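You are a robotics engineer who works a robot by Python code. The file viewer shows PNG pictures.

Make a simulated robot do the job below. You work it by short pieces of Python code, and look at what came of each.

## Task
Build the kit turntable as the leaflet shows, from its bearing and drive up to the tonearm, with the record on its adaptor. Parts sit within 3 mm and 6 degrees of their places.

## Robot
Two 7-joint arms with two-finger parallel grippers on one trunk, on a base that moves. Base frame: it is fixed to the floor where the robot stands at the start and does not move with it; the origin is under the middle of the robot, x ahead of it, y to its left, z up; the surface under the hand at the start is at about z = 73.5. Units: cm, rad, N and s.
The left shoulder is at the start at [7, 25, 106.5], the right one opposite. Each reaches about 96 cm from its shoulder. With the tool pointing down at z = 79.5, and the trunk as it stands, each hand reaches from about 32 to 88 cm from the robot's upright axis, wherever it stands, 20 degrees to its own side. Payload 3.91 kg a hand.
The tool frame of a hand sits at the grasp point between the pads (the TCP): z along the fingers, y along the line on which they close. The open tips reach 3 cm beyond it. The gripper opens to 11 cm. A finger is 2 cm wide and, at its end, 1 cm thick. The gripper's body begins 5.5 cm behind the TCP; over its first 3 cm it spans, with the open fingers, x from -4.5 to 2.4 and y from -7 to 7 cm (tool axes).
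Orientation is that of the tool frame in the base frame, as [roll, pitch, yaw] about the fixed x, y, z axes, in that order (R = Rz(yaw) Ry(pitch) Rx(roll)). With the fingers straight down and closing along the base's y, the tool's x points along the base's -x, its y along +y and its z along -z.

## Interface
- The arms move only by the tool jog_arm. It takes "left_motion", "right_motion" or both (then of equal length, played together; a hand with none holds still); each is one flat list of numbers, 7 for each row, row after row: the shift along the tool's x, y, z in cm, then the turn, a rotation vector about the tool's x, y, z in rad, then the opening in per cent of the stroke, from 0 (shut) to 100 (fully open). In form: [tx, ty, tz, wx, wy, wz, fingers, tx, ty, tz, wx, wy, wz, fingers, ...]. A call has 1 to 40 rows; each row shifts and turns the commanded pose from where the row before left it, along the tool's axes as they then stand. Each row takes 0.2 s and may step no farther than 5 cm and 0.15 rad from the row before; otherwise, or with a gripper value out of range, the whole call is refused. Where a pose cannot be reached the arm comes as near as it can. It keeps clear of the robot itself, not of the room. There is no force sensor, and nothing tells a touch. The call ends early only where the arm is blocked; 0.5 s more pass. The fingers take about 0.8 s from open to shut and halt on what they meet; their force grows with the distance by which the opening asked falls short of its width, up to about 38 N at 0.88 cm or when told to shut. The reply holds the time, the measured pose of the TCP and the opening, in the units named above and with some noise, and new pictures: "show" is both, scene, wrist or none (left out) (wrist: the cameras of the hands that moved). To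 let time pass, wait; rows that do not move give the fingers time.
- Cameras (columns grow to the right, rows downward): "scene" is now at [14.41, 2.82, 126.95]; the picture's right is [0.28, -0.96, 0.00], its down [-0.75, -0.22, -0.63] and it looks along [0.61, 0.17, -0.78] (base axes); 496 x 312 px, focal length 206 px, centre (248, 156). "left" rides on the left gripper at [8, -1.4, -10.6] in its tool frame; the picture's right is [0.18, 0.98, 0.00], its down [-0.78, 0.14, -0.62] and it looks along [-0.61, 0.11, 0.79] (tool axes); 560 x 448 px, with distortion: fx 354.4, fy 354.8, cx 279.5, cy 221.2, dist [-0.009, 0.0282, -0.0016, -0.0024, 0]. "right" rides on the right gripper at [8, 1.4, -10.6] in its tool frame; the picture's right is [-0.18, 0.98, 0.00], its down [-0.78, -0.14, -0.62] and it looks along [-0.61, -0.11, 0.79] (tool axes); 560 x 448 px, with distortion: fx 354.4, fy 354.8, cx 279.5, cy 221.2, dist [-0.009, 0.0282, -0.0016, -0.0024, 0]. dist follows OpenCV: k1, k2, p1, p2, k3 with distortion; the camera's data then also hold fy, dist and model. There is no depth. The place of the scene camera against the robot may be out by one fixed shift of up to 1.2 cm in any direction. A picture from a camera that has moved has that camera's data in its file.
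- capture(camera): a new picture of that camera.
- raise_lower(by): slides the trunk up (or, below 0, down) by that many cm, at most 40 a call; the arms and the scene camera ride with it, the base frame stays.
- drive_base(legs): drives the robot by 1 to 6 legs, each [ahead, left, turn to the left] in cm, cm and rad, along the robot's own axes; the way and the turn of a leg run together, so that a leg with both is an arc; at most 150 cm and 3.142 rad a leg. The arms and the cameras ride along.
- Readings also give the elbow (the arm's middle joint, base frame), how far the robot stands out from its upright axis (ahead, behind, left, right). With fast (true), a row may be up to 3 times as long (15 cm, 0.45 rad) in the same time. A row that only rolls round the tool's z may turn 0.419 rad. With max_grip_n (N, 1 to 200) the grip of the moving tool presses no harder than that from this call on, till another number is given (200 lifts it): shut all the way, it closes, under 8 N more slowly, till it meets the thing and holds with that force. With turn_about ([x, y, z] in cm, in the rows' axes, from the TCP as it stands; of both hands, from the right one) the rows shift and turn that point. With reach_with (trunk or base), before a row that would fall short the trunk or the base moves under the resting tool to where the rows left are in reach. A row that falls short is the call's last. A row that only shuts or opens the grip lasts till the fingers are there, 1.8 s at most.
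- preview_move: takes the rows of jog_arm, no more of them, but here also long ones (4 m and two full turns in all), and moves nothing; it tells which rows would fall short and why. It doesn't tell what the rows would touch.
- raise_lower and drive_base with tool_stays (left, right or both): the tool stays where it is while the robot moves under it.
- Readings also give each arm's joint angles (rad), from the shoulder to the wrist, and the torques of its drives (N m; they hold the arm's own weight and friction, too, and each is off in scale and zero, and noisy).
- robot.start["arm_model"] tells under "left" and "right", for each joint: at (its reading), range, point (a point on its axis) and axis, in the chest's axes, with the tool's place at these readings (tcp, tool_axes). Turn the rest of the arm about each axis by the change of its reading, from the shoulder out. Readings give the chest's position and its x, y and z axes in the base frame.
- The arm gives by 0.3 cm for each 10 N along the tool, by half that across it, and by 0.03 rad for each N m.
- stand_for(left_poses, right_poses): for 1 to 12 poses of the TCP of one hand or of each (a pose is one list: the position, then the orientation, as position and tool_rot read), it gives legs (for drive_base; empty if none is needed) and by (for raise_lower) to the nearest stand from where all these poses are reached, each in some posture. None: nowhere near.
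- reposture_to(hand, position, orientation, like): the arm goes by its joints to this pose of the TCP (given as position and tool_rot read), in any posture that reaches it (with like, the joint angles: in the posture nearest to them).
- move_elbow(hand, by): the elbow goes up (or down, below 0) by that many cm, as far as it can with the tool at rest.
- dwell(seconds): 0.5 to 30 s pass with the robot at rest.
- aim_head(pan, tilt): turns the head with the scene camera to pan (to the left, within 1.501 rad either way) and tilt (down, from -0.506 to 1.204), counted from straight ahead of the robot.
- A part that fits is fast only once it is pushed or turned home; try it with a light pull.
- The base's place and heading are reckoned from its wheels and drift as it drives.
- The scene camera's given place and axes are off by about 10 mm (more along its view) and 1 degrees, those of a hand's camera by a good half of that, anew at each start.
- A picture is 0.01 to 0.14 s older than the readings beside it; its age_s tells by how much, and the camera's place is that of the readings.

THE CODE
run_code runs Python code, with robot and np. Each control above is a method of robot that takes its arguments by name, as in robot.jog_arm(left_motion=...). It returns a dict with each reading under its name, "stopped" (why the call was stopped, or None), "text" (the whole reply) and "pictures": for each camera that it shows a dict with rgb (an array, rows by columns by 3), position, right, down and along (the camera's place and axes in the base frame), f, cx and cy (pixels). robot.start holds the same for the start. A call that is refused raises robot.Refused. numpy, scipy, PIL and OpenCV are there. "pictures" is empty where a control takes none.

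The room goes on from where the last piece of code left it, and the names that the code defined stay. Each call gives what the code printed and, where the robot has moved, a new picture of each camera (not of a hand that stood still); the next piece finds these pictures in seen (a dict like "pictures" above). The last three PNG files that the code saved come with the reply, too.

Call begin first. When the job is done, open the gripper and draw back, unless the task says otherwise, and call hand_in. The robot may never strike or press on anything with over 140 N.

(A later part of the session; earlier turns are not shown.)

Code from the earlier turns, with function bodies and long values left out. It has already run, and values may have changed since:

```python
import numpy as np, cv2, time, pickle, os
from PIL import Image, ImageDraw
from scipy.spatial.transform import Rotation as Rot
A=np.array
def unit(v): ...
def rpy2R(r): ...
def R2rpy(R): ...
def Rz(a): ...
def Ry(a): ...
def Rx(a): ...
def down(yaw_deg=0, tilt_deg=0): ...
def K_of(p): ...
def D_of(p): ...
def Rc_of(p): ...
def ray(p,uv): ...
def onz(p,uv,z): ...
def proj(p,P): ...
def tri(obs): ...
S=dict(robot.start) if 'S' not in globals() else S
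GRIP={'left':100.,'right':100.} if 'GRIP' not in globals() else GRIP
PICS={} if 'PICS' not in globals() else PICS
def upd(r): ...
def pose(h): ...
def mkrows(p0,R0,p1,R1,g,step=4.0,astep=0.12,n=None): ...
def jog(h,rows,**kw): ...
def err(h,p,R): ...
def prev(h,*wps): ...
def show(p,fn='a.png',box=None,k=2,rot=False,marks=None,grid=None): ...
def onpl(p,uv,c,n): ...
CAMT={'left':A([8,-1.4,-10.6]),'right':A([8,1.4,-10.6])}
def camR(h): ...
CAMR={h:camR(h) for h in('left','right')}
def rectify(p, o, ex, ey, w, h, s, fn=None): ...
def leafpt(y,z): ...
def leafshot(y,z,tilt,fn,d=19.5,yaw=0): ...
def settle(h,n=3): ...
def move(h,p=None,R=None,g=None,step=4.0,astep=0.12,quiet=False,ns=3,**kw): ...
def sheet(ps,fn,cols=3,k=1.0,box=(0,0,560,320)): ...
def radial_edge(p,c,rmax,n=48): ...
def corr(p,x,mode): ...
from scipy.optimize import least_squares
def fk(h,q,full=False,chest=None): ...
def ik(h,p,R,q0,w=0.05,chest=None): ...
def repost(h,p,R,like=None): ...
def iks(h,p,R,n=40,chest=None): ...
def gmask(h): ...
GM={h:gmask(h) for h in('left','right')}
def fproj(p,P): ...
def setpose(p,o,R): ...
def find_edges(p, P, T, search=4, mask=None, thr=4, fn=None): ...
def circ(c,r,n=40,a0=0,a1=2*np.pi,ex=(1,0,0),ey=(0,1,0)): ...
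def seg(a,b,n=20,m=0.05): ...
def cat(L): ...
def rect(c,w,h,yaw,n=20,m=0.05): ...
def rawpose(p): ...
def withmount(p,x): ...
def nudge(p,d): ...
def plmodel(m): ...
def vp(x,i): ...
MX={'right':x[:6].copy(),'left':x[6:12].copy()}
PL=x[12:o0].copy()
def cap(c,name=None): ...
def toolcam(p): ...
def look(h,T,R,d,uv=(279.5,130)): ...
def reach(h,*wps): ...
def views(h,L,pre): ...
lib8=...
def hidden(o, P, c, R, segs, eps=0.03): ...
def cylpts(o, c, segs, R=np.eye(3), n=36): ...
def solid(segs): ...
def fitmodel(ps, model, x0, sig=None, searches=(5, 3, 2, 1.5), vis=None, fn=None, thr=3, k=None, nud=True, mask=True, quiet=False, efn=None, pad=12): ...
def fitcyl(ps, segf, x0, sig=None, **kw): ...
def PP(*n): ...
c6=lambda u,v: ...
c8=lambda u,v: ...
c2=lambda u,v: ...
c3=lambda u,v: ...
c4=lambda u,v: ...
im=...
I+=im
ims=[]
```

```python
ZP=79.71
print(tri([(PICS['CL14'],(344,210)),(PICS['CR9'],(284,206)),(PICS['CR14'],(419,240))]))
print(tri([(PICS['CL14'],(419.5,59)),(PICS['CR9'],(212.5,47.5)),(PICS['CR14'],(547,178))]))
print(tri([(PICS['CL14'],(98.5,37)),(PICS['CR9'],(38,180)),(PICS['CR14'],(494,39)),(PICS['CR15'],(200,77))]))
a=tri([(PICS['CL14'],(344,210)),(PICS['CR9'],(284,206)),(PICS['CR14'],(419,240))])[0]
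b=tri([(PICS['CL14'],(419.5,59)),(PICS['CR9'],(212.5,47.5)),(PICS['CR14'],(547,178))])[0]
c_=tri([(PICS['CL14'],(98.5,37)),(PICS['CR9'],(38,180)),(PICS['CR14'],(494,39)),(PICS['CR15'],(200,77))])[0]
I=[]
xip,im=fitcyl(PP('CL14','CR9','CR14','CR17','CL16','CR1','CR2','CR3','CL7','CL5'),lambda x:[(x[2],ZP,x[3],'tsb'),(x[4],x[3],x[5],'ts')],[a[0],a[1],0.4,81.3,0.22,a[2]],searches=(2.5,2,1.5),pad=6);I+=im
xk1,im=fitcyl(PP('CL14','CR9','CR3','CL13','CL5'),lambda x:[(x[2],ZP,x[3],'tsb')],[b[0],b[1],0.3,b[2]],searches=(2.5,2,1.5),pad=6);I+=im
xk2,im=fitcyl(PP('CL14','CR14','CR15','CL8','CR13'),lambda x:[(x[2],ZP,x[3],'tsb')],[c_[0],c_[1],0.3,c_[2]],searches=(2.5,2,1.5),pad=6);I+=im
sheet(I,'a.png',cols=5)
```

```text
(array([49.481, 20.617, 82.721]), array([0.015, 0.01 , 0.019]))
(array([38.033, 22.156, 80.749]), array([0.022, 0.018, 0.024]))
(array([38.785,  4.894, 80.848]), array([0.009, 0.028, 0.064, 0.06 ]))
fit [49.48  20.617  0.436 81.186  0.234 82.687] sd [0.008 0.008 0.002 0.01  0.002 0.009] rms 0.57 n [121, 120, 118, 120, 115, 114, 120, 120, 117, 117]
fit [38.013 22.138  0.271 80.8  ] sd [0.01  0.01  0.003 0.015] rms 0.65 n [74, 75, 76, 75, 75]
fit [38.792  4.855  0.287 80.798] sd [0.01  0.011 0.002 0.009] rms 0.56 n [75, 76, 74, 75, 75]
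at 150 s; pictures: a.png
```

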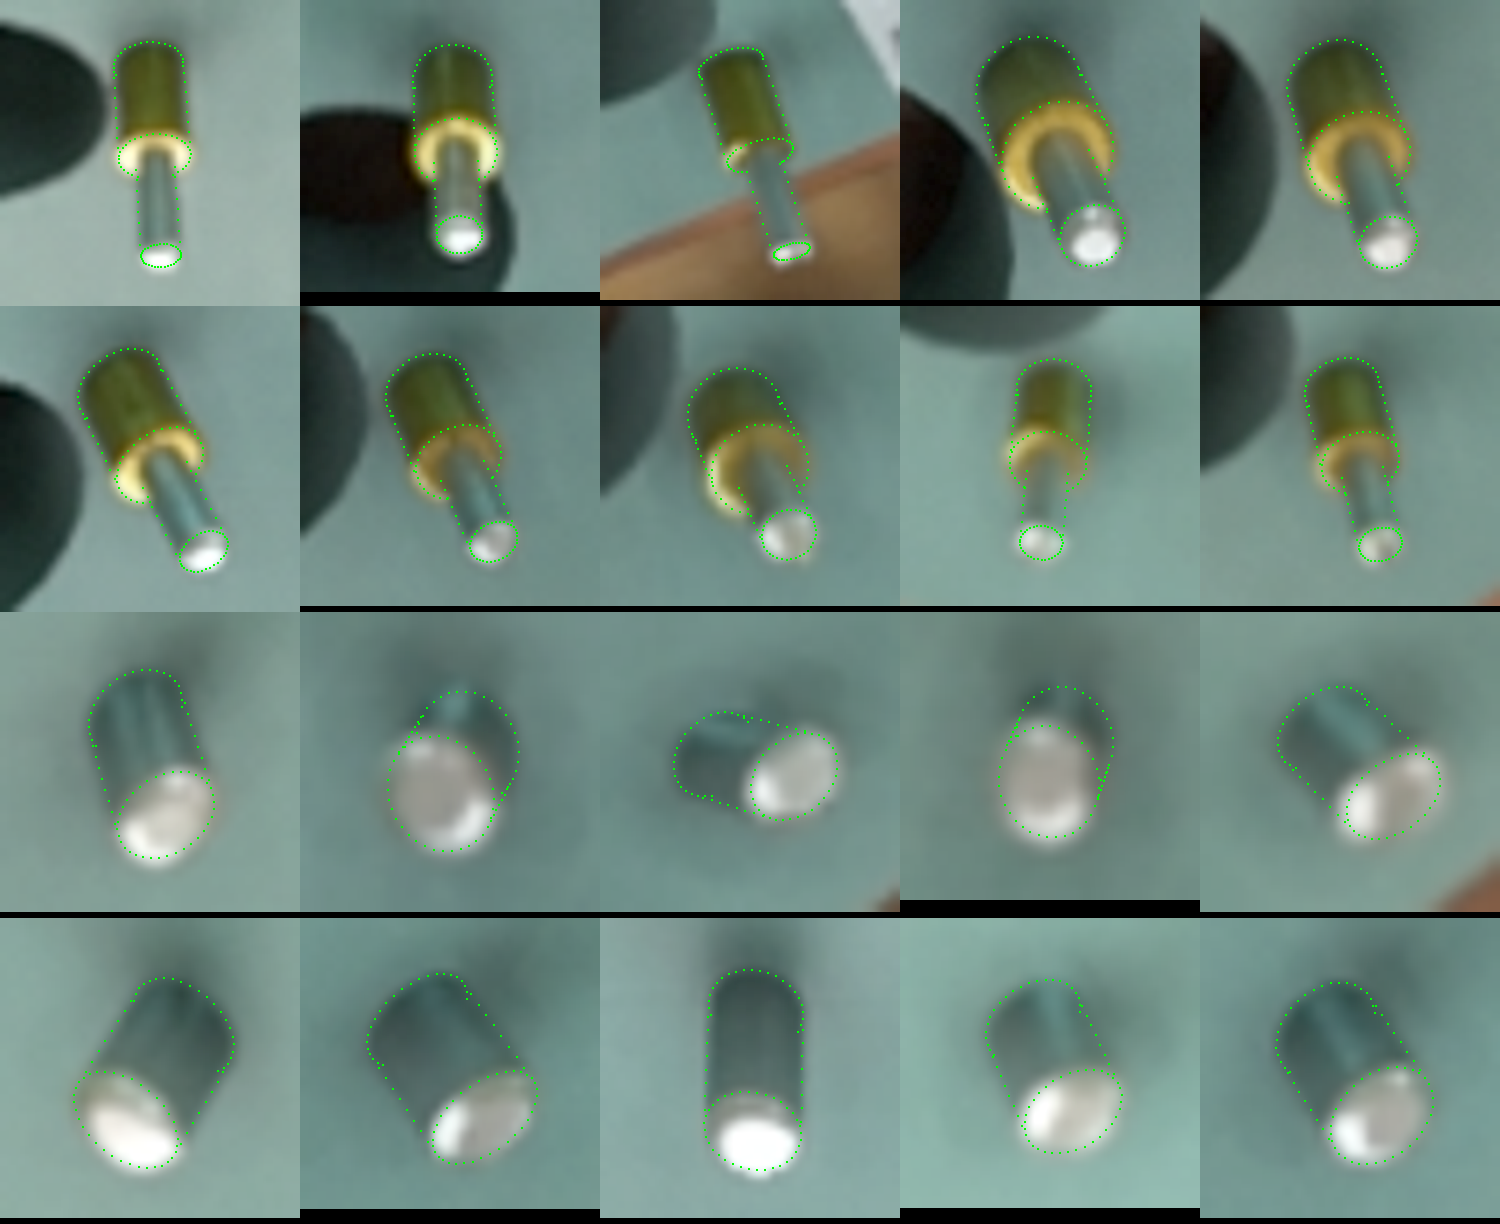

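```python
lib9=r'''
ZP=79.71
FEAT={'bear':1,'piv':1,'mot':1,'sq':1,'rect':1}
def plfeat(use=None):
    m=PL;z=m[0];use=FEAT if use is None else use;L=[]
    if 'bear' in use: L.append(circ([m[1],m[2],z],m[3],32))
    if 'piv' in use: L.append(circ([m[4],m[5],z],m[6],32))
    if 'mot' in use: L.append(circ([m[7],m[8],z],m[9],48))
    if 'sq' in use: L.append(rect([m[10],m[11],z],m[12],m[12],m[17],6,0.2))
    if 'rect' in use: L.append(rect([m[13],m[14],z+m[18]],m[15],m[16],m[17],40))
    return cat(L)
def handmask(p,extra=None):
    # masks fingers at their present opening, the gripper body and anything in extra (tool-frame point clouds)
    h=p['cam'];q=toolcam(p);m=np.ones((448,560),np.uint8);o=p['open']/2
    for s in(-1,1):
        for pts in([[x,s*y,z] for x in(-1,1) for y in(o,o+1.05) for z in(3,0)],[[x,s*y,z] for x in(-1.1,1.1) for y,z in((o,1),(o+1.9,.6),(o,-5.5),(o+2.8,-5.5))]):
            cv2.fillConvexPoly(m,cv2.convexHull(fproj(q,pts).astype('i4')),0)
    for pts in(extra or []): cv2.fillConvexPoly(m,cv2.convexHull(fproj(q,pts).astype('i4')),0)
    cv2.fillPoly(m,[A([(0,343),(560,270),(560,448),(0,448)] if h=='right' else [(0,232),(35,232),(40,248),(530,305),(560,340),(560,448),(0,448)],'i4')],0)
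    m[:2]=0;m[:,:2]=0;m[:,-2:]=0
    return cv2.erode(m,np.ones((7,7),np.uint8),borderValue=0)
def localize(p,use=None,extra=None,PT=None,quiet=True,searches=(3,2,1.5),sp=0.04,fn=None):
    P,T=plfeat(use) if PT is None else PT;mk=handmask(p,extra);d=np.zeros(6);front=((P-p['position'])@p['R'][:,2])>2
    for se in searches:
        ok,uv,n=find_edges(nudge(p,d),P,T,se,mk);ok&=front
        def f(d):
            e=((fproj(nudge(p,d),P[ok])-uv[ok])*n[ok]).sum(1)/0.5;return np.r_[np.sign(e)*np.sqrt(np.log1p(e*e)),d[:3]/sp,d[3:]/0.001]
        s=least_squares(f,d,x_scale='jac');d=s.x
    q=nudge(p,d);q['d']=d
    if not quiet: print('loc',d[:3],np.degrees(d[3:]),'n',ok.sum(),'rms %.2f'%np.sqrt(np.mean(s.fun**2)))
    if fn: show(q,fn,box=(0,0,560,320),k=2.5,marks=list(fproj(q,P[ok])))
    return q
def toolof(p):
    h=p['cam'];x=MX[h];R=p['R']@(CAMR[h]@Rot.from_rotvec(x[3:6]).as_matrix()).T
    return p['position']-R@(CAMT[h]+x[:3]),R
def rel(h,d=(0,0,0),w=(0,0,0),g=None,n=1,ns=3,**kw):
    # shift d and turn w given in base axes
    R=pose(h)[1];g=GRIP[h] if g is None else g
    return jog(h,mkrows(np.zeros(3),R,A(d,float),Rot.from_rotvec(w).as_matrix()@R,g,n=n)+[[0,0,0,0,0,0,g]]*ns,**kw)
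'''
open('lib9.py','w').write(lib9); exec(lib9)
move('left',[46,22,94],down(-45,0))
move('left',[50.8,18.5,87],down(-45,0))
def probe(tag):
    p=cap('left');q=localize(p);t,R=toolof(q);print(tag,'true',t,'raw-true',p['raw'][0]-t,'read-true',p['tp']-t,'rot',np.degrees(Rot.from_matrix(R@down(-45,0).T).as_rotvec()));return q
probe('0');settle('left');probe('s')
for d in [(0.05,0,0)]*3+[(-0.05,0,0)]*3+[(0,0.05,0)]*3+[(0,-0.05,0)]*3+[(0,0,-0.3)]*3+[(0,0,0.3)]*2:
    rel('left',d);q=probe(d)
localize(cap('left'),fn='a.png',quiet=False);
```

```text
left at [46.05 22.   93.81] err [-0.05  0.    0.19] [-0.016 -0.065 -0.046] open 10.99
left at [50.68 18.65 87.07] err [ 0.12 -0.15 -0.07] [-0.016 -0.065 -0.046] open 10.99
0 true [50.609 18.558 87.189] raw-true [ 0.019  0.013 -0.039] read-true [ 0.071  0.092 -0.119] rot [-0.032  0.116  0.127]
s true [50.612 18.558 87.199] raw-true [ 0.007  0.018 -0.037] read-true [ 0.058  0.092 -0.119] rot [-0.04   0.1    0.139]
(0.05, 0, 0) true [50.697 18.533 87.236] raw-true [ 0.022 -0.042  0.068] read-true [ 0.053 -0.013  0.104] rot [0.024 0.105 0.125]
(0.05, 0, 0) true [50.769 18.622 87.15 ] raw-true [0.058 0.051 0.048] read-true [-0.019  0.098  0.05 ] rot [-0.073  0.15   0.096]
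(0.05, 0, 0) true [50.761 18.566 87.066] raw-true [0.038 0.029 0.017] read-true [ 0.009  0.064 -0.076] rot [-0.014  0.143  0.093]
(-0.05, 0, 0) true [50.728 18.619 87.09 ] raw-true [0.036 0.026 0.014] read-true [ 0.012  0.061 -0.08 ] rot [-0.017  0.138  0.097]
(-0.05, 0, 0) true [50.731 18.616 87.088] raw-true [0.033 0.029 0.016] read-true [ 0.009  0.064 -0.078] rot [-0.016  0.139  0.095]
(-0.05, 0, 0) true [50.623 18.537 87.109] raw-true [-0.05   0.013  0.036] read-true [-0.053  0.023  0.001] rot [-0.016  0.098  0.128]
(0, 0.05, 0) true [50.593 18.583 87.025] raw-true [ 0.034  0.026 -0.018] read-true [ 0.007  0.017 -0.025] rot [0.018 0.117 0.107]
(0, 0.05, 0) true [50.587 18.677 87.05 ] raw-true [-0.029  0.027 -0.053] read-true [-0.017  0.003 -0.01 ] rot [-0.035  0.069  0.108]
(0, 0.05, 0) true [50.655 18.753 87.082] raw-true [-0.007  0.049  0.023] read-true [0.025 0.097 0.068] rot [0.001 0.129 0.105]
(0, -0.05, 0) true [50.654 18.754 87.08 ] raw-true [-0.005  0.049  0.025] read-true [0.026 0.096 0.07 ] rot [0.002 0.128 0.106]
(0, -0.05, 0) true [50.589 18.665 87.062] raw-true [0.018 0.011 0.044] read-true [0.031 0.045 0.048] rot [0.002 0.112 0.134]
(0, -0.05, 0) true [50.59  18.614 87.084] raw-true [0.013 0.012 0.042] read-true [0.02  0.046 0.046] rot [0.004 0.112 0.132]
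(0, 0, -0.3) true [50.587 18.563 86.692] raw-true [ 0.022  0.044 -0.027] read-true [-0.007  0.007 -0.062] rot [-0.01   0.134  0.115]
(0, 0, -0.3) true [50.556 18.621 86.42 ] raw-true [0.047 0.073 0.068] read-true [0.054 0.119 0.   ] rot [-0.031  0.162  0.144]
(0, 0, -0.3) true [50.649 18.595 86.117] raw-true [0.034 0.029 0.013] read-true [0.031 0.075 0.133] rot [-0.058  0.119  0.133]
(0, 0, 0.3) true [50.615 18.596 86.456] raw-true [-0.006  0.013  0.027] read-true [-0.015  0.134  0.054] rot [0.022 0.106 0.134]
(0, 0, 0.3) true [50.653 18.62  86.727] raw-true [-0.084  0.02   0.067] read-true [-0.153  0.04   0.073] rot [0.06  0.094 0.1  ]
loc [ 0.081 -0.025 -0.067] [-0.006  0.003  0.052] n 112 rms 0.39
at 170 s; pictures: scene, left, a.png
```

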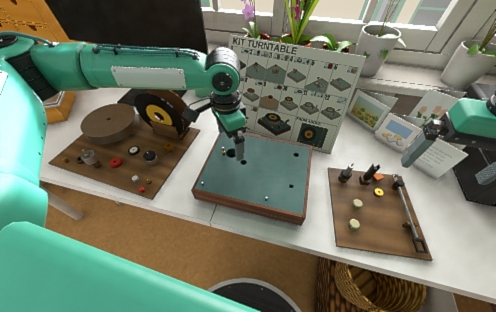

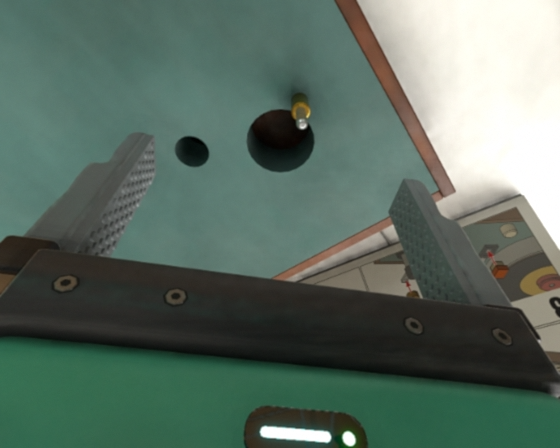

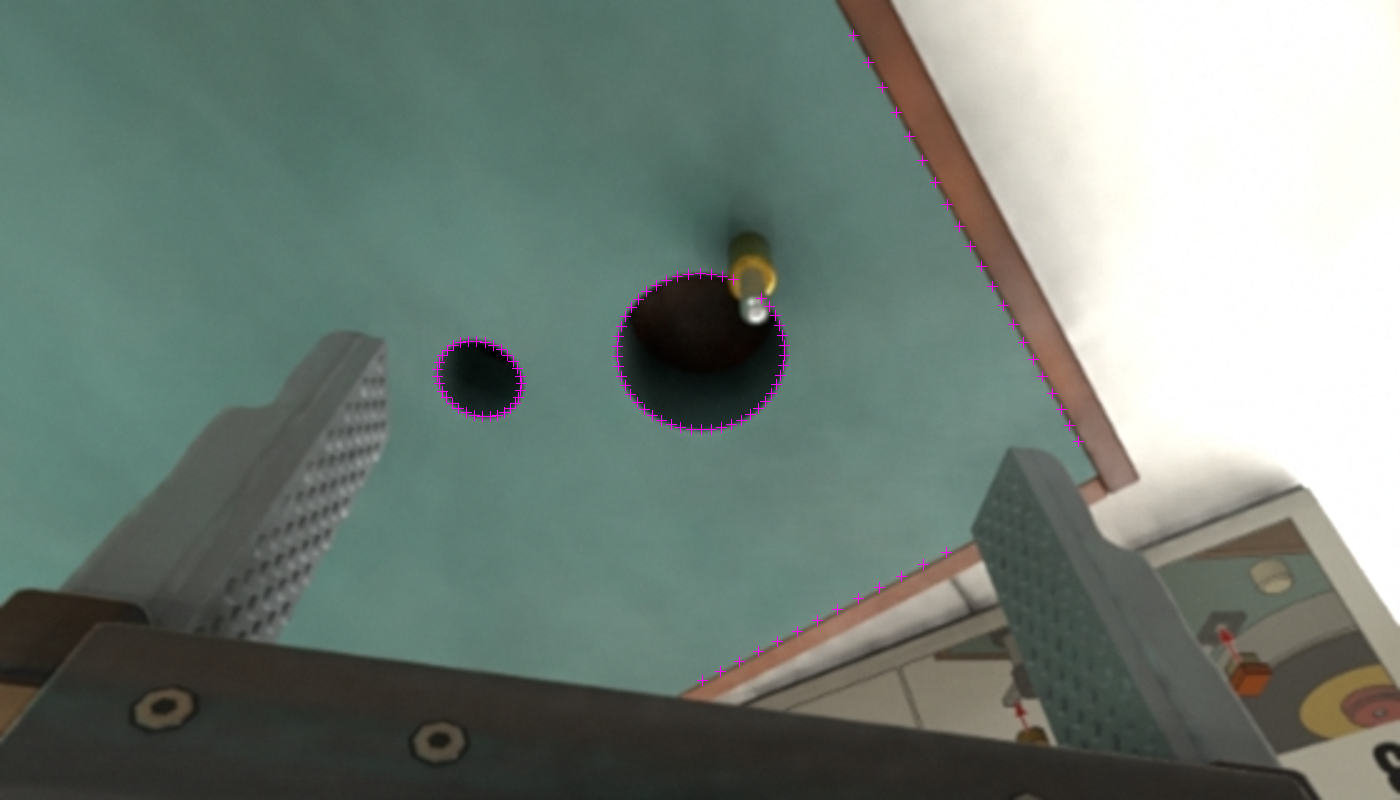

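```python
q=localize(cap('left','H0'))
def depthfit(ps,cx,cy,r,d0):
    mo=lambda x,p:circ([cx,cy,ZP-x[0]],r,60)
    def vi(x,p,P):
        o=p['position'];t=(ZP-o[2])/(P[:,2]-o[2]);Q=o+(P-o)*t[:,None];return np.hypot(Q[:,0]-cx,Q[:,1]-cy)<r-0.25
    return fitmodel(ps,mo,[d0],vis=vi,thr=1.0,nud=False,pad=25)
I=[]
_,im=depthfit([q]+PP('CR10','CR12','CR0','CR17'),PL[7],PL[8],1.846,3.0);I+=im
_,im=depthfit(PP('CR0','CR11','CR5','CR3','CR12'),PL[1],PL[2],0.93,2.8);I+=im
_,im=depthfit(PP('CR12','CL10'),PL[4],PL[5],0.825,2.0);I+=im
sheet([i.point(lambda v:int(255*(v/255)**0.6)) for i in I],'a.png',cols=5)
move('left',[48,24,92],down(-45,0))
move('left',[43.55,43.32,86],down(-45,0),g=60)
p=cap('left','M0');show(p,'b.png',k=2)
```

```text
fit [2.915] sd [0.012] rms 0.38 n [23, 24, 20, 23, 23]
fit [2.899] sd [0.03] rms 0.43 n [18, 17, 0, 18, 9]
fit [3.004] sd [0.087] rms 0.27 n [15, 13]
left at [48.1  24.09 91.97] err [-0.1  -0.09  0.03] [-0.064  0.308  0.183] open 10.99
left at [43.56 42.93 85.84] err [-0.01  0.39  0.16] [ 0.024 -0.105 -0.218] open 6.55
at 173 s; pictures: scene, left, a.png, b.png
```

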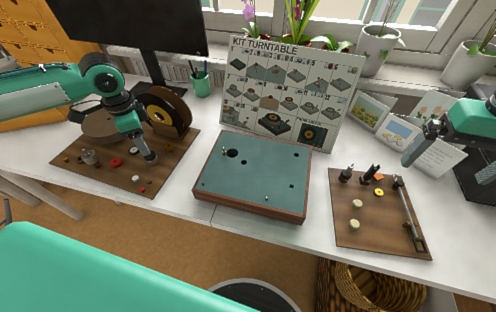

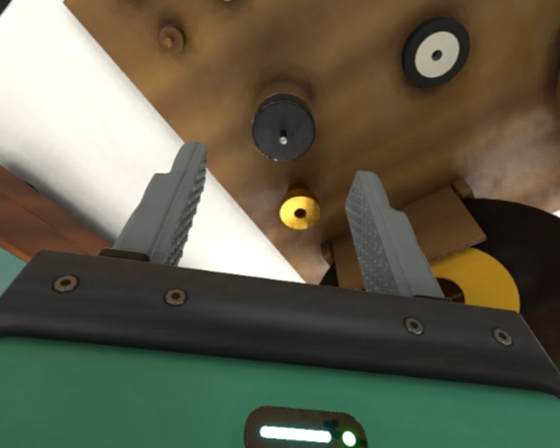

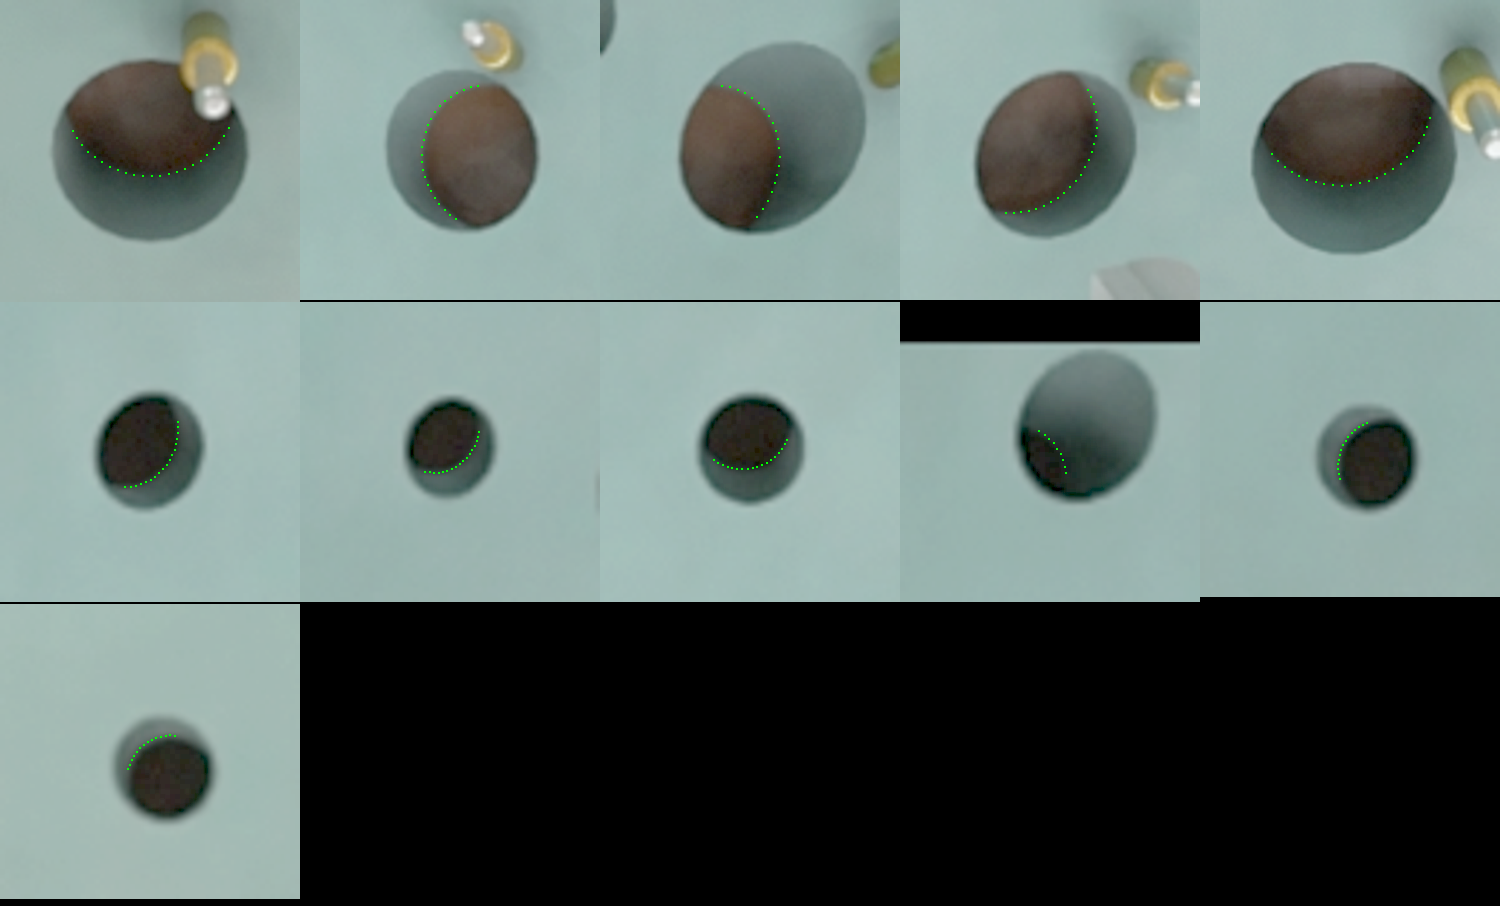

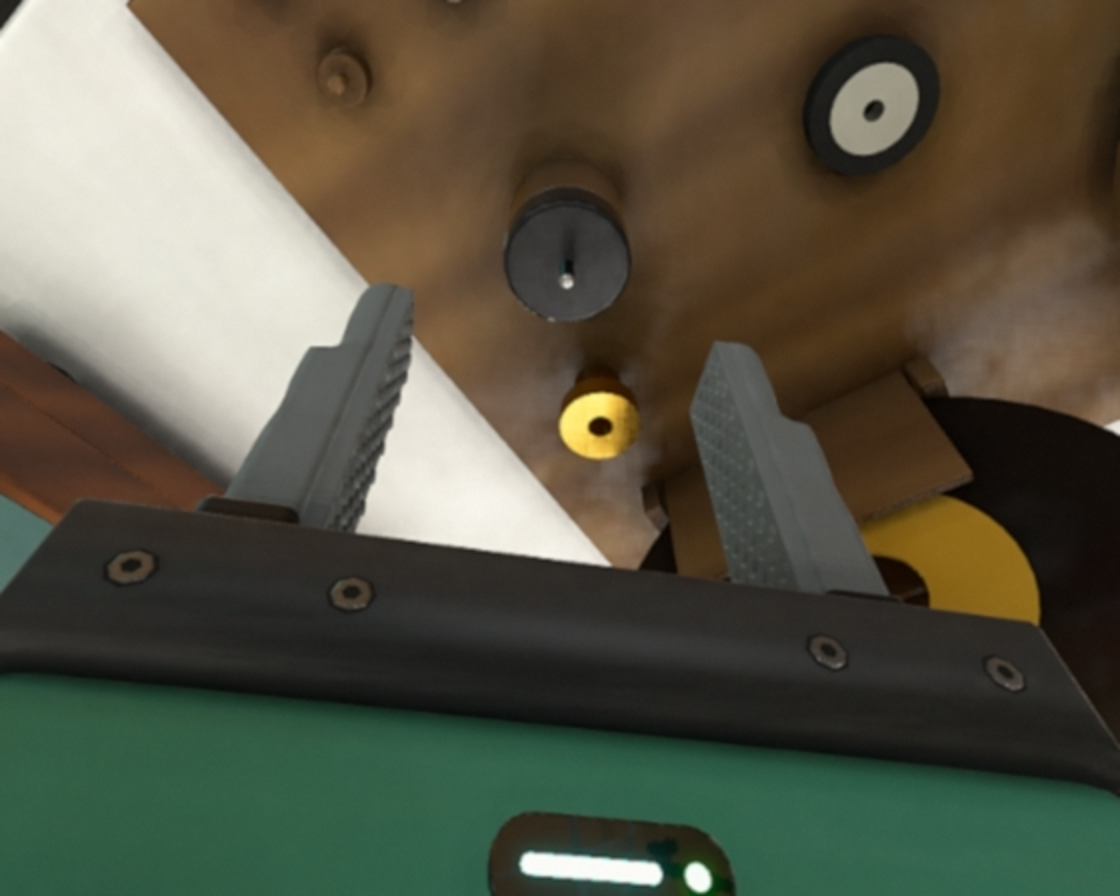

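```python
pS=dict(robot.start['pictures']['left']);pS['cam']='left';pS['tp']=A(robot.start['left_position']);pS['tR']=rpy2R(robot.start['left_tool_rot']);pS['open']=11;pS=withmount(pS,MX['left']);PICS['S0']=pS
X,e=tri([(pS,(266,211)),(PICS['TL0'],(247,253)),(PICS['TL5'],((1700-896)/1.6,(851-512)/1.6))]);print(X,e)
def discframe(yaw,lean):
    R=Rz(yaw)@Ry(lean);return R[:,1],R[:,2],R[:,0]
def recm(x,p):
    ey,ez,n=discframe(x[3],x[4]);c=x[:3]
    return cat([circ(c,x[5],40,ex=ey,ey=ez),circ(c,x[6],60,ex=ey,ey=ez),circ(c,x[7],80,ex=ey,ey=ez)])
xr,im=fitmodel(PP('S0','TL0','TL5'),recm,[*X,0,0,1.9,4.4,8.75],sig=[1,1,1,.2,.2,.2,.5,.5],vis=lambda x,p,P:P[:,2]>80.5,searches=(10,6,4,2,1.5),k=500,fn='a.png')
print(np.degrees(xr[3:5]))
```

```text
[56.104 45.764 82.946] [0.039 0.029 0.038]
fit [55.926 45.733 83.012 -0.025 -0.022  1.854  4.546  8.744] sd [0.034 0.014 0.037 0.003 0.003 0.007 0.011 0.017] rms 0.49 n [130, 75, 50]
[-1.428 -1.24 ]
at 173 s; pictures: a.png
```

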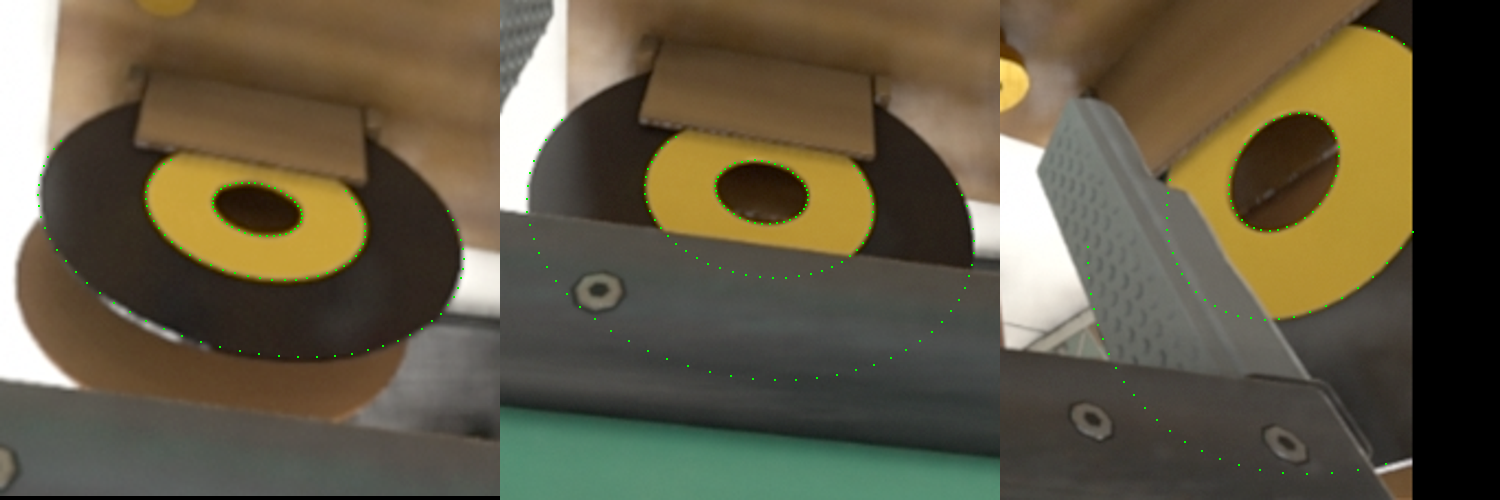

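```python
xm,im=fitcyl(PP('TL0','TL5','TL6','TL7','TL8'),lambda x:[(x[2],74.35,x[3],'sb'),(x[7],x[3],x[4],'tsb'),(x[5],x[4],x[6],'ts')],[43.55,43.32,1.78,77.4,78.38,0.2,79.5,1.78],searches=(2,1.5))
lib10=r'''
ZT=74.35
PART={'motor':[(1.79,0,3.0,'sb'),(1.78,3.0,4.03,'tsb'),(0.19,4.03,5.15,'ts')],
 'pad':[(0.88,0,1.0,'tsb')],'cap':[(0.645,0,1.05,'tsb')],'pulley':[(0.585,0,1.45,'tsb')],
 'bush':[(0.88,0,1.75,'sb'),(1.395,1.75,2.75,'tsb'),(0.41,0,2.75,'tx')],
 'idler':[(1.79,0,0.78,'tsb'),(1.222,0,0.78,'tx'),(0.255,0,0.78,'tx')],
 'adap':[(1.853,0,0.85,'sb'),(1.608,0.85,1.18,'t'),(0.374,0,1.18,'tx')]}
def fitpart(p,part,c0,R0=np.eye(3),sig=(.3,.3,.04,.002,.002),searches=(5,3,2,1.5),fn=None,k=450,quiet=False,usemask=True,vis2=None,thr=3):
    segs=PART[part] if isinstance(part,str) else part;c0=A(c0,float)
    RR=lambda x:Rot.from_rotvec([x[3],x[4],0]).as_matrix()@R0
    mo=lambda x,p:cylpts(p['position'],c0+x[:3],segs,RR(x),48)
    def vi(x,p,P):
        v=~hidden(p['position'],P,c0+x[:3],RR(x),solid(segs))
        return v if vis2 is None else v&vis2(P)
    q=dict(p)
    if usemask: q['mask']=handmask(p)
    x,im=fitmodel([q],mo,np.zeros(5),sig,searches,vi,fn,k=k,nud=False,quiet=quiet,thr=thr,mask=False)
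    return c0+x[:3],RR(x),(im[0] if im else None)
def grip(h,w=None,force=None,n=3):
    g=0 if w is None else w/11*100
    kw={} if force is None else {'max_grip_n':force}
    r=jog(h,[[0,0,0,0,0,0,g]]*n,**kw);print('open',S[h+'_opening']);return r
def pregrasp(h,part,c,R,ztip,off=(0,0),tol=0.035,it=5,fn='a.png'):
    # brings the finger tips' middle to the part's axis at height ztip
    for i in range(it):
        p=cap(h);t,Rt=p['raw'];cc,_,im=fitpart(p,part,c,quiet=True)
        tip=t+Rt@[0,0,3];d=A([cc[0]+off[0],cc[1]+off[1],ztip])-tip;w=Rot.from_matrix(R@Rt.T).as_rotvec()
        print('part',cc,'d',d,'w',np.degrees(w))
        if np.linalg.norm(d[:2])<tol*1.5 and abs(d[2])<0.08 and np.linalg.norm(w)<0.005 or i==it-1: break
        if np.linalg.norm(w)<0.004: w=w*0
        rel(h,d-np.cross(w,Rt@[0,0,3]),w,n=max(1,int(np.ceil(np.linalg.norm(d)/0.8))))
    if fn and im: im.save(fn)
    return cc,p
def intool(p,c,R):
    t,Rt=toolof(p);return Rt.T@(c-t),Rt.T@R
def inworld(p,held):
    t,Rt=toolof(p);return t+Rt@held[0],Rt@held[1]
'''
open('lib10.py','w').write(lib10); exec(lib10)
Rg=down(-45,0)
move('left',[43.55,43.32,83],Rg,g=50)
cc,p=pregrasp('left','motor',[43.554,43.318,ZT],Rg,80.0)
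cc,p=pregrasp('left','motor',[43.554,43.318,ZT],Rg,77.5)
```

```text
fit [43.556 43.315  1.787 77.34  78.382  0.189 79.494  1.772] sd [0.011 0.01  0.006 0.022 0.018 0.003 0.017 0.003] rms 0.62 n [149, 147, 153, 150, 152]
left at [43.51 43.57 83.14] err [ 0.04 -0.25 -0.14] [ 0.065 -0.145 -0.218] open 5.46
part [43.641 43.334 74.297] d [-0.005 -0.134 -0.164] w [ 0.136 -0.154 -0.179]
part [43.488 43.254 74.279] d [ 0.026  0.064 -0.004] w [0.034 0.255 0.423]
part [43.621 43.266 74.289] d [ 0.033 -0.095 -0.08 ] w [-0.085 -0.1    0.044]
part [43.55  43.248 74.265] d [-0.088 -0.041  0.054] w [-0.108 -0.126  0.098]
part [43.565 43.328 74.278] d [ 0.028 -0.047 -0.003] w [-0.146 -0.166  0.048]
part [43.565 43.325 74.277] d [ 0.028 -0.05  -2.503] w [-0.146 -0.166  0.048]
part [43.551 43.337 74.295] d [ 0.051 -0.01   0.027] w [-0.169 -0.144  0.073]
at 179 s; pictures: scene, left, a.png
```

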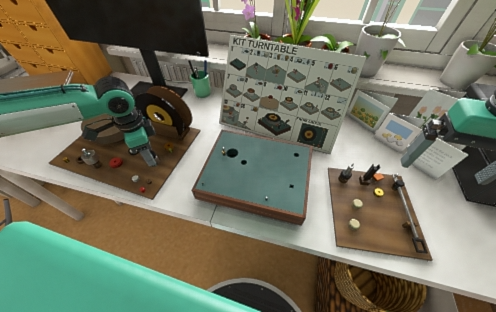

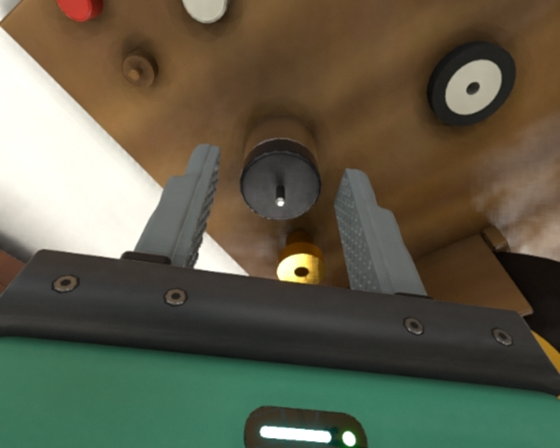

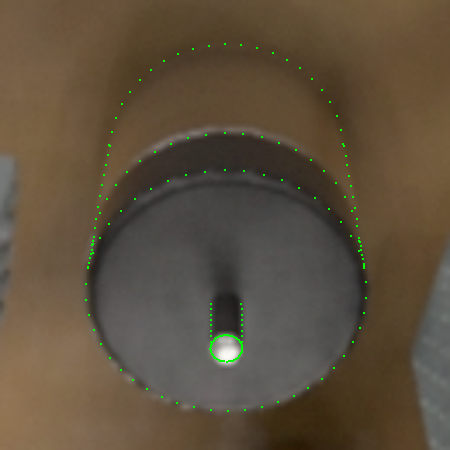

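```python
pre=intool(p,cc,np.eye(3));print('pre',pre[0])
grip('left',4.3);grip('left',None,20,n=6)
p=cap('left');c1,R1,im1=fitpart(p,'motor',*inworld(p,pre),sig=(.1,.1,.03,.01,.01));print(intool(p,c1,R1)[0])
rel('left',(0,0,3),n=3);rel('left',(0,0,7),n=2)
p=cap('left');c1,R1,im2=fitpart(p,'motor',*inworld(p,pre),sig=(.1,.1,.03,.01,.01));print(intool(p,c1,R1)[0],S['left_opening'])
move('left',[50.81,18.52,90],Rg)
p=localize(cap('left'),quiet=False);c1,R1,im3=fitpart(p,'motor',*inworld(p,pre),sig=(.1,.1,.03,.01,.01));print(intool(p,c1,R1)[0],S['left_opening'])
sheet([im1,im2,im3],'a.png')
```

```text
pre [-0.055  0.028  6.177]
open 4.27
open 3.51
fit [-0.055  0.044 -0.013  0.007 -0.002] sd [0.018 0.014 0.021 0.003 0.004] rms 0.63 n [122]
[0.015 0.021 6.191]
fit [ 0.001  0.008 -0.005  0.001 -0.015] sd [0.013 0.01  0.022 0.002 0.003] rms 0.68 n [138]
[-0.05   0.035  6.182] 3.51
left at [50.99 18.41 90.19] err [-0.18  0.11 -0.19] [-0.065 -0.016  0.183] open 3.51
loc [-0.032  0.024  0.067] [ 0.031 -0.016 -0.017] n 125 rms 0.45
fit [-0.019  0.016  0.025 -0.003 -0.013] sd [0.011 0.009 0.021 0.002 0.002] rms 0.54 n [135]
[-0.031  0.025  6.152] 3.51
at 187 s; pictures: scene, left, a.png
```

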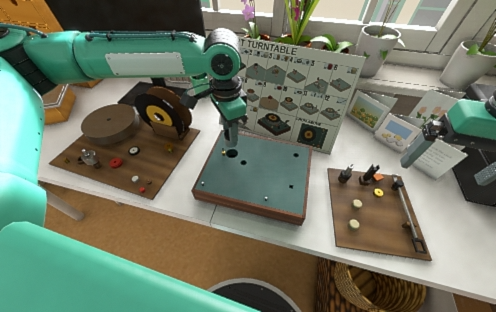

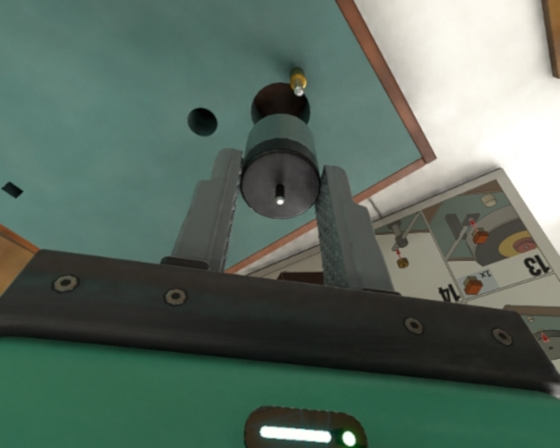

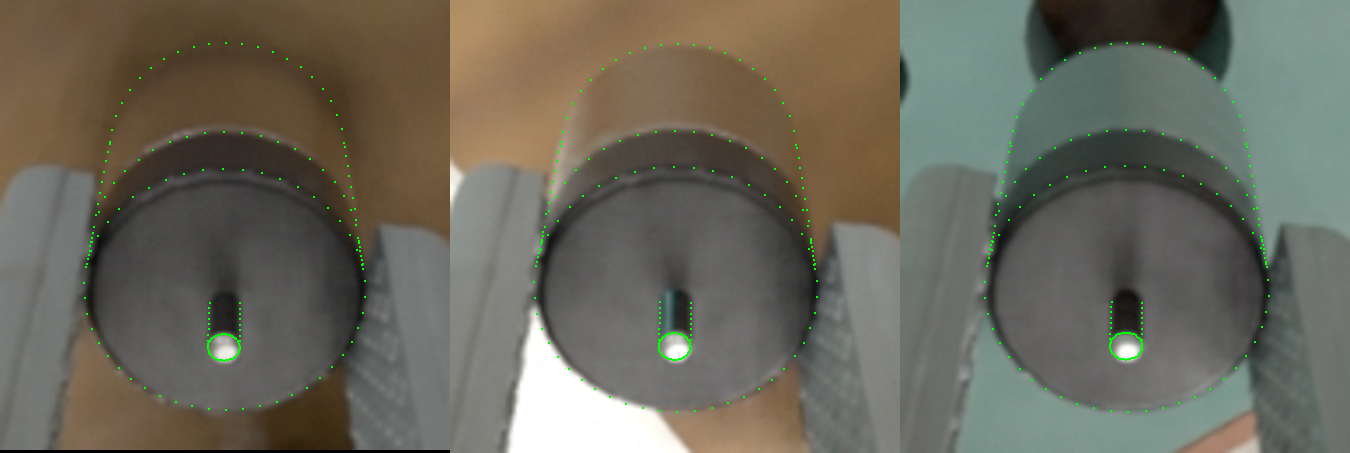

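```python
lib11=r'''
def heldcloud(part,held,m=0.15):
    segs=PART[part] if isinstance(part,str) else part;out=[]
    for r,z0,z1 in solid(segs):
        P=np.vstack([circ([0,0,z0-m/2],r+m,24)[0],circ([0,0,z1+m/2],r+m,24)[0]]);out.append(held[0]+P@held[1].T)
    return out
def where(h,part,held,use=None,PT=None,fn=None):
    p=localize(cap(h),use,heldcloud(part,held),PT=PT,fn=fn);c,R=inworld(p,held);return p,c,R
def align(h,part,held,T,use=None,PT=None,tol=0.025,ztol=0.1,it=8,level=True,gain=0.8,dzmax=0.5):
    # T: wanted place of the part's bottom centre
    for i in range(it):
        p,c,R=where(h,part,held,use,PT);d=A(T,float)-c;w=np.cross(R[:,2],[0,0,1.])
        print('  d',d,'tilt',np.degrees(w[:2]))
        if not level or np.linalg.norm(w)<0.005: w=w*0
        if (np.linalg.norm(d[:2])<tol and abs(d[2])<ztol and not w.any()) or i==it-1: break
        if abs(d[2])<ztol*0.7: d[2]=0
        if np.linalg.norm(d[:2])<0.15: d[:2]*=gain
        rel(h,d-np.cross(w,c-toolof(p)[0]),w,n=max(1,int(np.ceil(np.linalg.norm(d)/dzmax))))
    return p,c
def lower(h,part,held,T,zs,use=None,PT=None,fix=0.5,stop=0.14,check=True):
    # goes down through heights zs of the part's bottom; stops where the hand lags or the part slips
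    p,c,R=where(h,part,held,use,PT);zc=c[2]
    for z in zs:
        d=A([(T[0]-c[0])*fix,(T[1]-c[1])*fix,z-zc]);zc=z
        if np.linalg.norm(d[:2])<0.015: d[:2]=0
        rel(h,d,n=max(1,int(np.ceil(abs(d[2])/0.15))));p,c,R=where(h,part,held,use,PT)
        s=''
        if check:
            c2,R2,im=fitpart(p,part,c,R,sig=(.05,.05,.3,.02,.02),quiet=True,vis2=lambda P:P[:,2]>T[2],searches=(4,2,1.5));slip=c2[2]-c[2];s='slip %.2f tilt %s'%(slip,np.degrees(np.cross(R2[:,2],[0,0,1.]))[:2])
        else: slip=0
        print('  z %.2f lag %.2f'%(z,c[2]-z),'off',c[:2]-A(T[:2]),s,'open',p['open'])
        if c[2]-z>stop or slip>0.2: print('  CONTACT');return p,c,False
    return p,c,True
'''
open('lib11.py','w').write(lib11); exec(lib11)
held=(A([-0.04,0.025,6.17]),pre[1])
Tm=A([PL[7],PL[8],ZP])
p,c=align('left','motor',held,Tm+[0,0,0.5])
Rw=down(45,35);Pw=look('right',Tm+[0,0,1],Rw,29,(279.5,150));print(Pw)
if reach('right',([42,-5,96],down(30,20)),(Pw,Rw)):
    move('right',[42,-5,96],down(30,20));move('right',Pw,Rw)
p,c=align('left','motor',held,Tm+[0,0,0.4])
w=localize(cap('right'),quiet=False)
c2,R2,im=fitpart(w,'motor',c,sig=(.1,.1,.1,.02,.02),k=700);print('left says',c,'right says',c2,np.degrees(np.cross(R2[:,2],[0,0,1.])));im.save('a.png')
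```

```text
d [-0.138  0.088 -3.893] tilt [0.058 0.154]
  d [-0.107 -0.001  0.171] tilt [-0.15   0.548]
  d [-0.05  -0.047 -0.001] tilt [-0.026 -0.004]
  d [0.052 0.027 0.018] tilt [-0.009 -0.01 ]
  d [-0.016 -0.054  0.046] tilt [0.017 0.014]
  d [-0.01   0.039 -0.023] tilt [-0.028 -0.003]
  d [ 0.024 -0.014  0.009] tilt [-0.04  -0.011]
  d [ 0.02  -0.01   0.006] tilt [-0.04 -0.01]
[40.434  9.285 90.938]
right at [42.07 -4.87 96.13] err [-0.07 -0.13 -0.13] [-0.056  0.162  0.241] open 11.0
right at [40.51  9.39 90.95] err [-0.076 -0.105 -0.012] [-0.213  0.041  0.018] open 11.0
  d [-0.017 -0.088 -0.1  ] tilt [ 0.064 -0.015]
  d [-0.108  0.089  0.025] tilt [ 0.006 -0.005]
  d [-0.009  0.02  -0.019] tilt [ 0.024 -0.006]
loc [-0.005  0.02   0.008] [-0.069 -0.013  0.046] n 136 rms 0.51
fit [ 0.213  0.247 -0.008  0.041 -0.06 ] sd [0.044 0.037 0.027 0.007 0.007] rms 0.85 n [138]
left says [50.822 18.502 80.129] right says [51.035 18.749 80.121] [-2.337  3.449  0.   ]
at 201 s; pictures: scene, right, left, a.png
```

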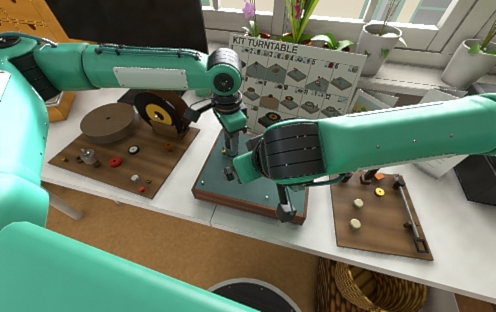

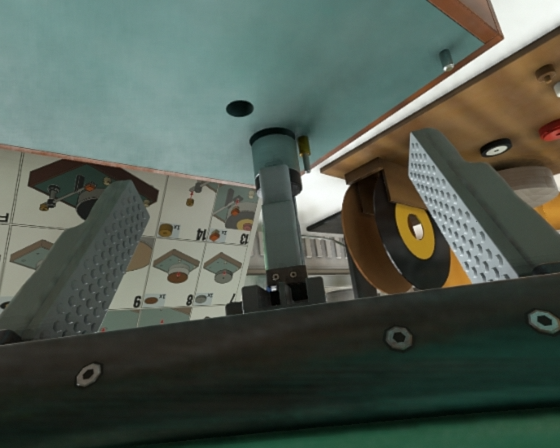

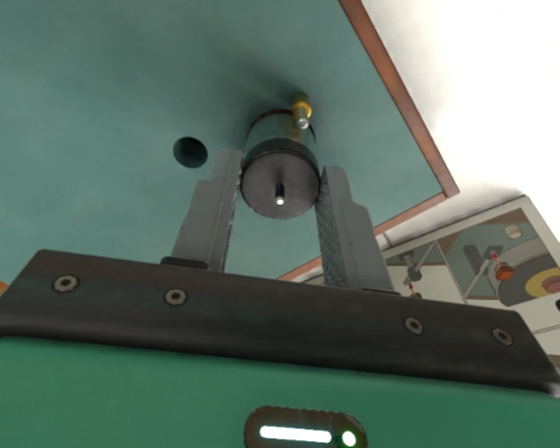

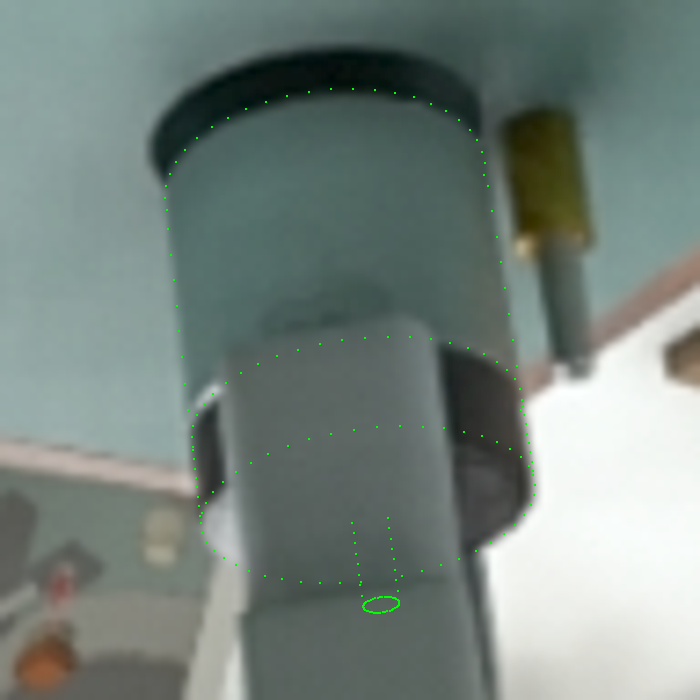

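```python
p,c,ok=lower('left','motor',held,Tm,[ZP+0.1,ZP-0.15,ZP-0.4,ZP-0.8,ZP-1.4,ZP-2.0,ZP-2.6,ZP-2.85],use=('bear','piv','sq','rect'))
show(p,'a.png',box=(180,70,380,260),k=4);show(cap('right'),'b.png',box=(200,80,360,240),k=5)
```

```text
z 79.81 lag -0.02 off [-0.049  0.012] slip 0.05 tilt [0.521 1.239] open 3.51
  z 79.56 lag -0.01 off [-0.023  0.01 ] slip 0.04 tilt [0.302 0.829] open 3.51
  z 79.31 lag 0.01 off [-0.031 -0.05 ] slip 0.06 tilt [0.262 1.158] open 3.51
  z 78.91 lag 0.05 off [-0.001  0.008] slip 0.07 tilt [0.21 1.17] open 3.51
  z 78.31 lag -0.11 off [ 0.04  -0.019] slip 0.05 tilt [0.345 0.985] open 3.51
  z 77.71 lag -0.05 off [ 0.02  -0.065] slip 0.06 tilt [0.088 1.232] open 3.51
  z 77.11 lag -0.03 off [0.026 0.   ] slip -0.02 tilt [0.301 0.472] open 3.51
  z 76.86 lag -0.02 off [ 0.023 -0.021] slip -0.02 tilt [0.446 0.791] open 3.51
at 212 s; pictures: scene, left, a.png, b.png
```

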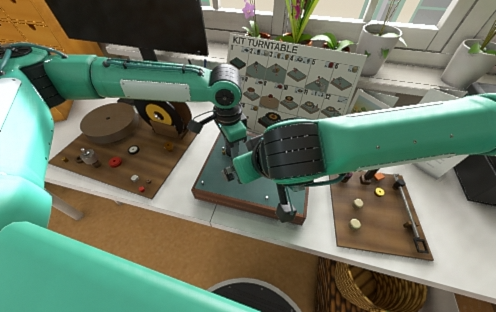

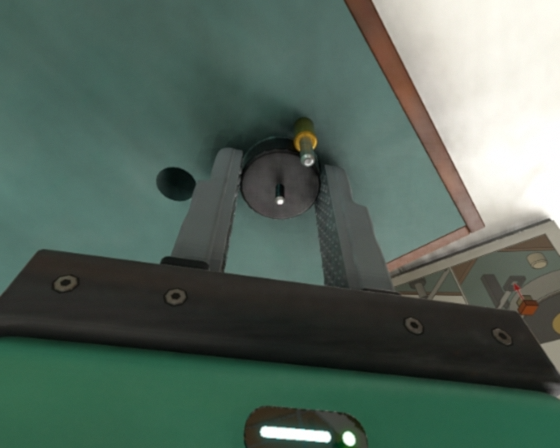

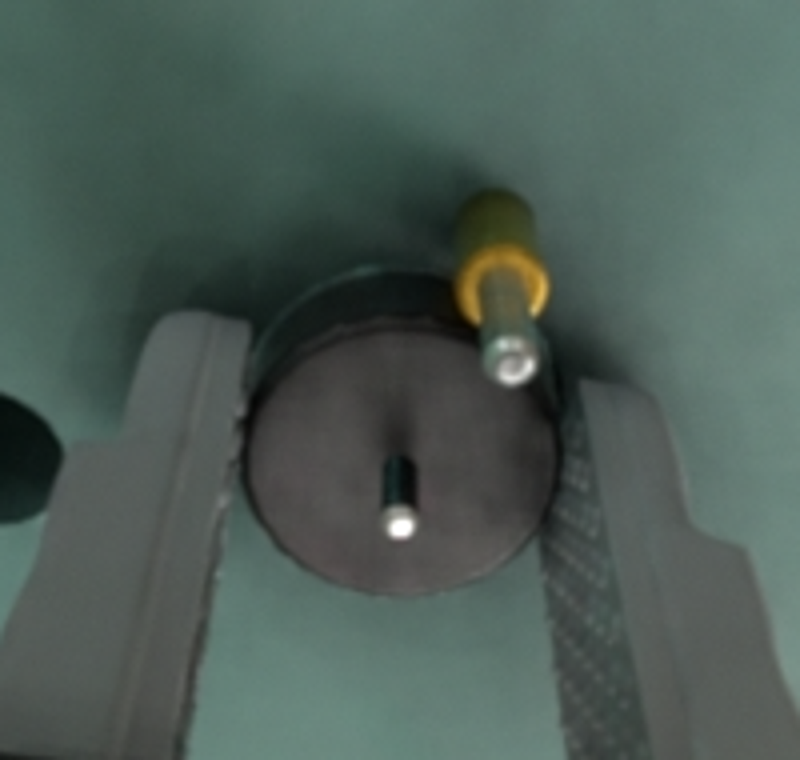

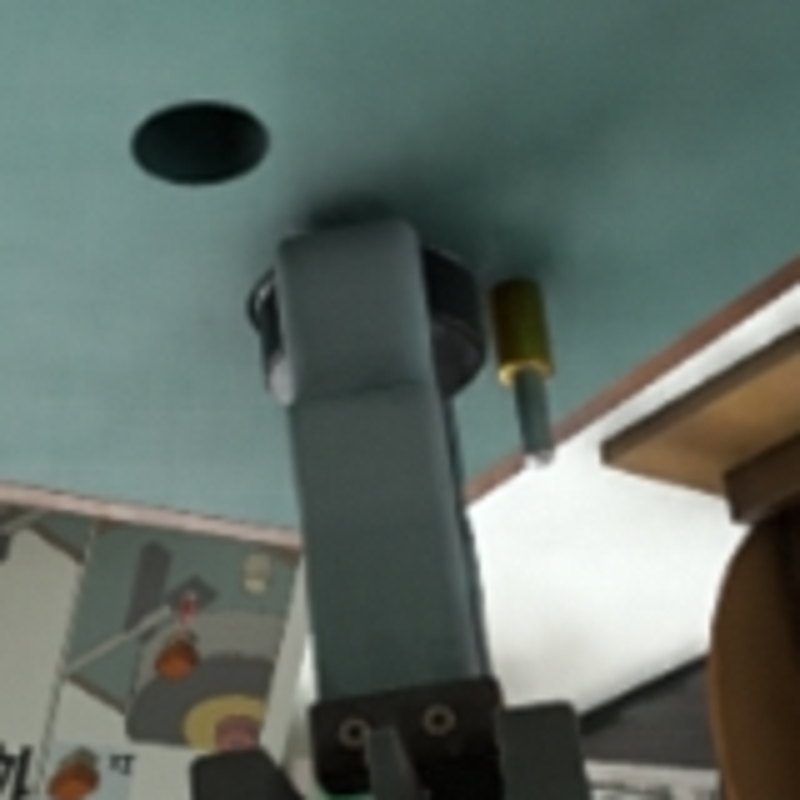

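```python
U=('bear','piv','sq','rect')
for i in range(3):
    rel('left',(0,0,-0.11));p,c,R=where('left','motor',held,U);print(c,p['open'],S['left_joint torques'])
rel('left',(0,0,0.15))
grip('left',4.6,n=4)
rel('left',(0,0,4),n=4)
p=localize(cap('left'),U);w=localize(cap('right'),U)
p['mask']=handmask(p)
MOT=[(1.78,3.0,4.03,'ts'),(0.19,4.03,5.15,'ts')]
def fitseat(ps,segs,c0,fn='a.png',zmin=ZP+0.05,sig=(.2,.2,.2,.03,.03),searches=(4,3,2,1.5),**kw):
    c0=A(c0,float);RR=lambda x:Rot.from_rotvec([x[3],x[4],0]).as_matrix()
    for p in ps: p['mask']=handmask(p)
    x,im=fitmodel(ps,lambda x,p:cylpts(p['position'],c0+x[:3],segs,RR(x),48),np.zeros(5),sig,searches,lambda x,p,P:~hidden(p['position'],P,c0+x[:3],RR(x),solid(segs))&(P[:,2]>zmin),fn,k=450,**kw)
    print('seat',c0+x[:3],'tilt',np.degrees(x[3:]));return c0+x[:3],RR(x)
fitseat([p,w],MOT,Tm-[0,0,2.9],sig=(.2,.2,.2,.005,.005));
```

```text
[50.835 18.5   76.833] 3.51 [19.33, 0.88, 9.04, 1.14, 0.46, -0.45, -0.01]
[50.823 18.484 76.733] 3.51 [19.32, 0.86, 8.8, 1.17, 0.5, -0.43, -0.03]
[50.835 18.5   76.719] 3.51 [17.97, 1.45, 7.12, 0.31, 0.14, -0.62, -0.1]
open 4.62
fit [-0.057  0.056  0.012 -0.001  0.002] sd [0.027 0.024 0.023 0.004 0.004] rms 0.74 n [120, 126]
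seat [50.756 18.579 76.822] tilt [-0.07   0.115]
at 218 s; pictures: scene, left, a.png
```

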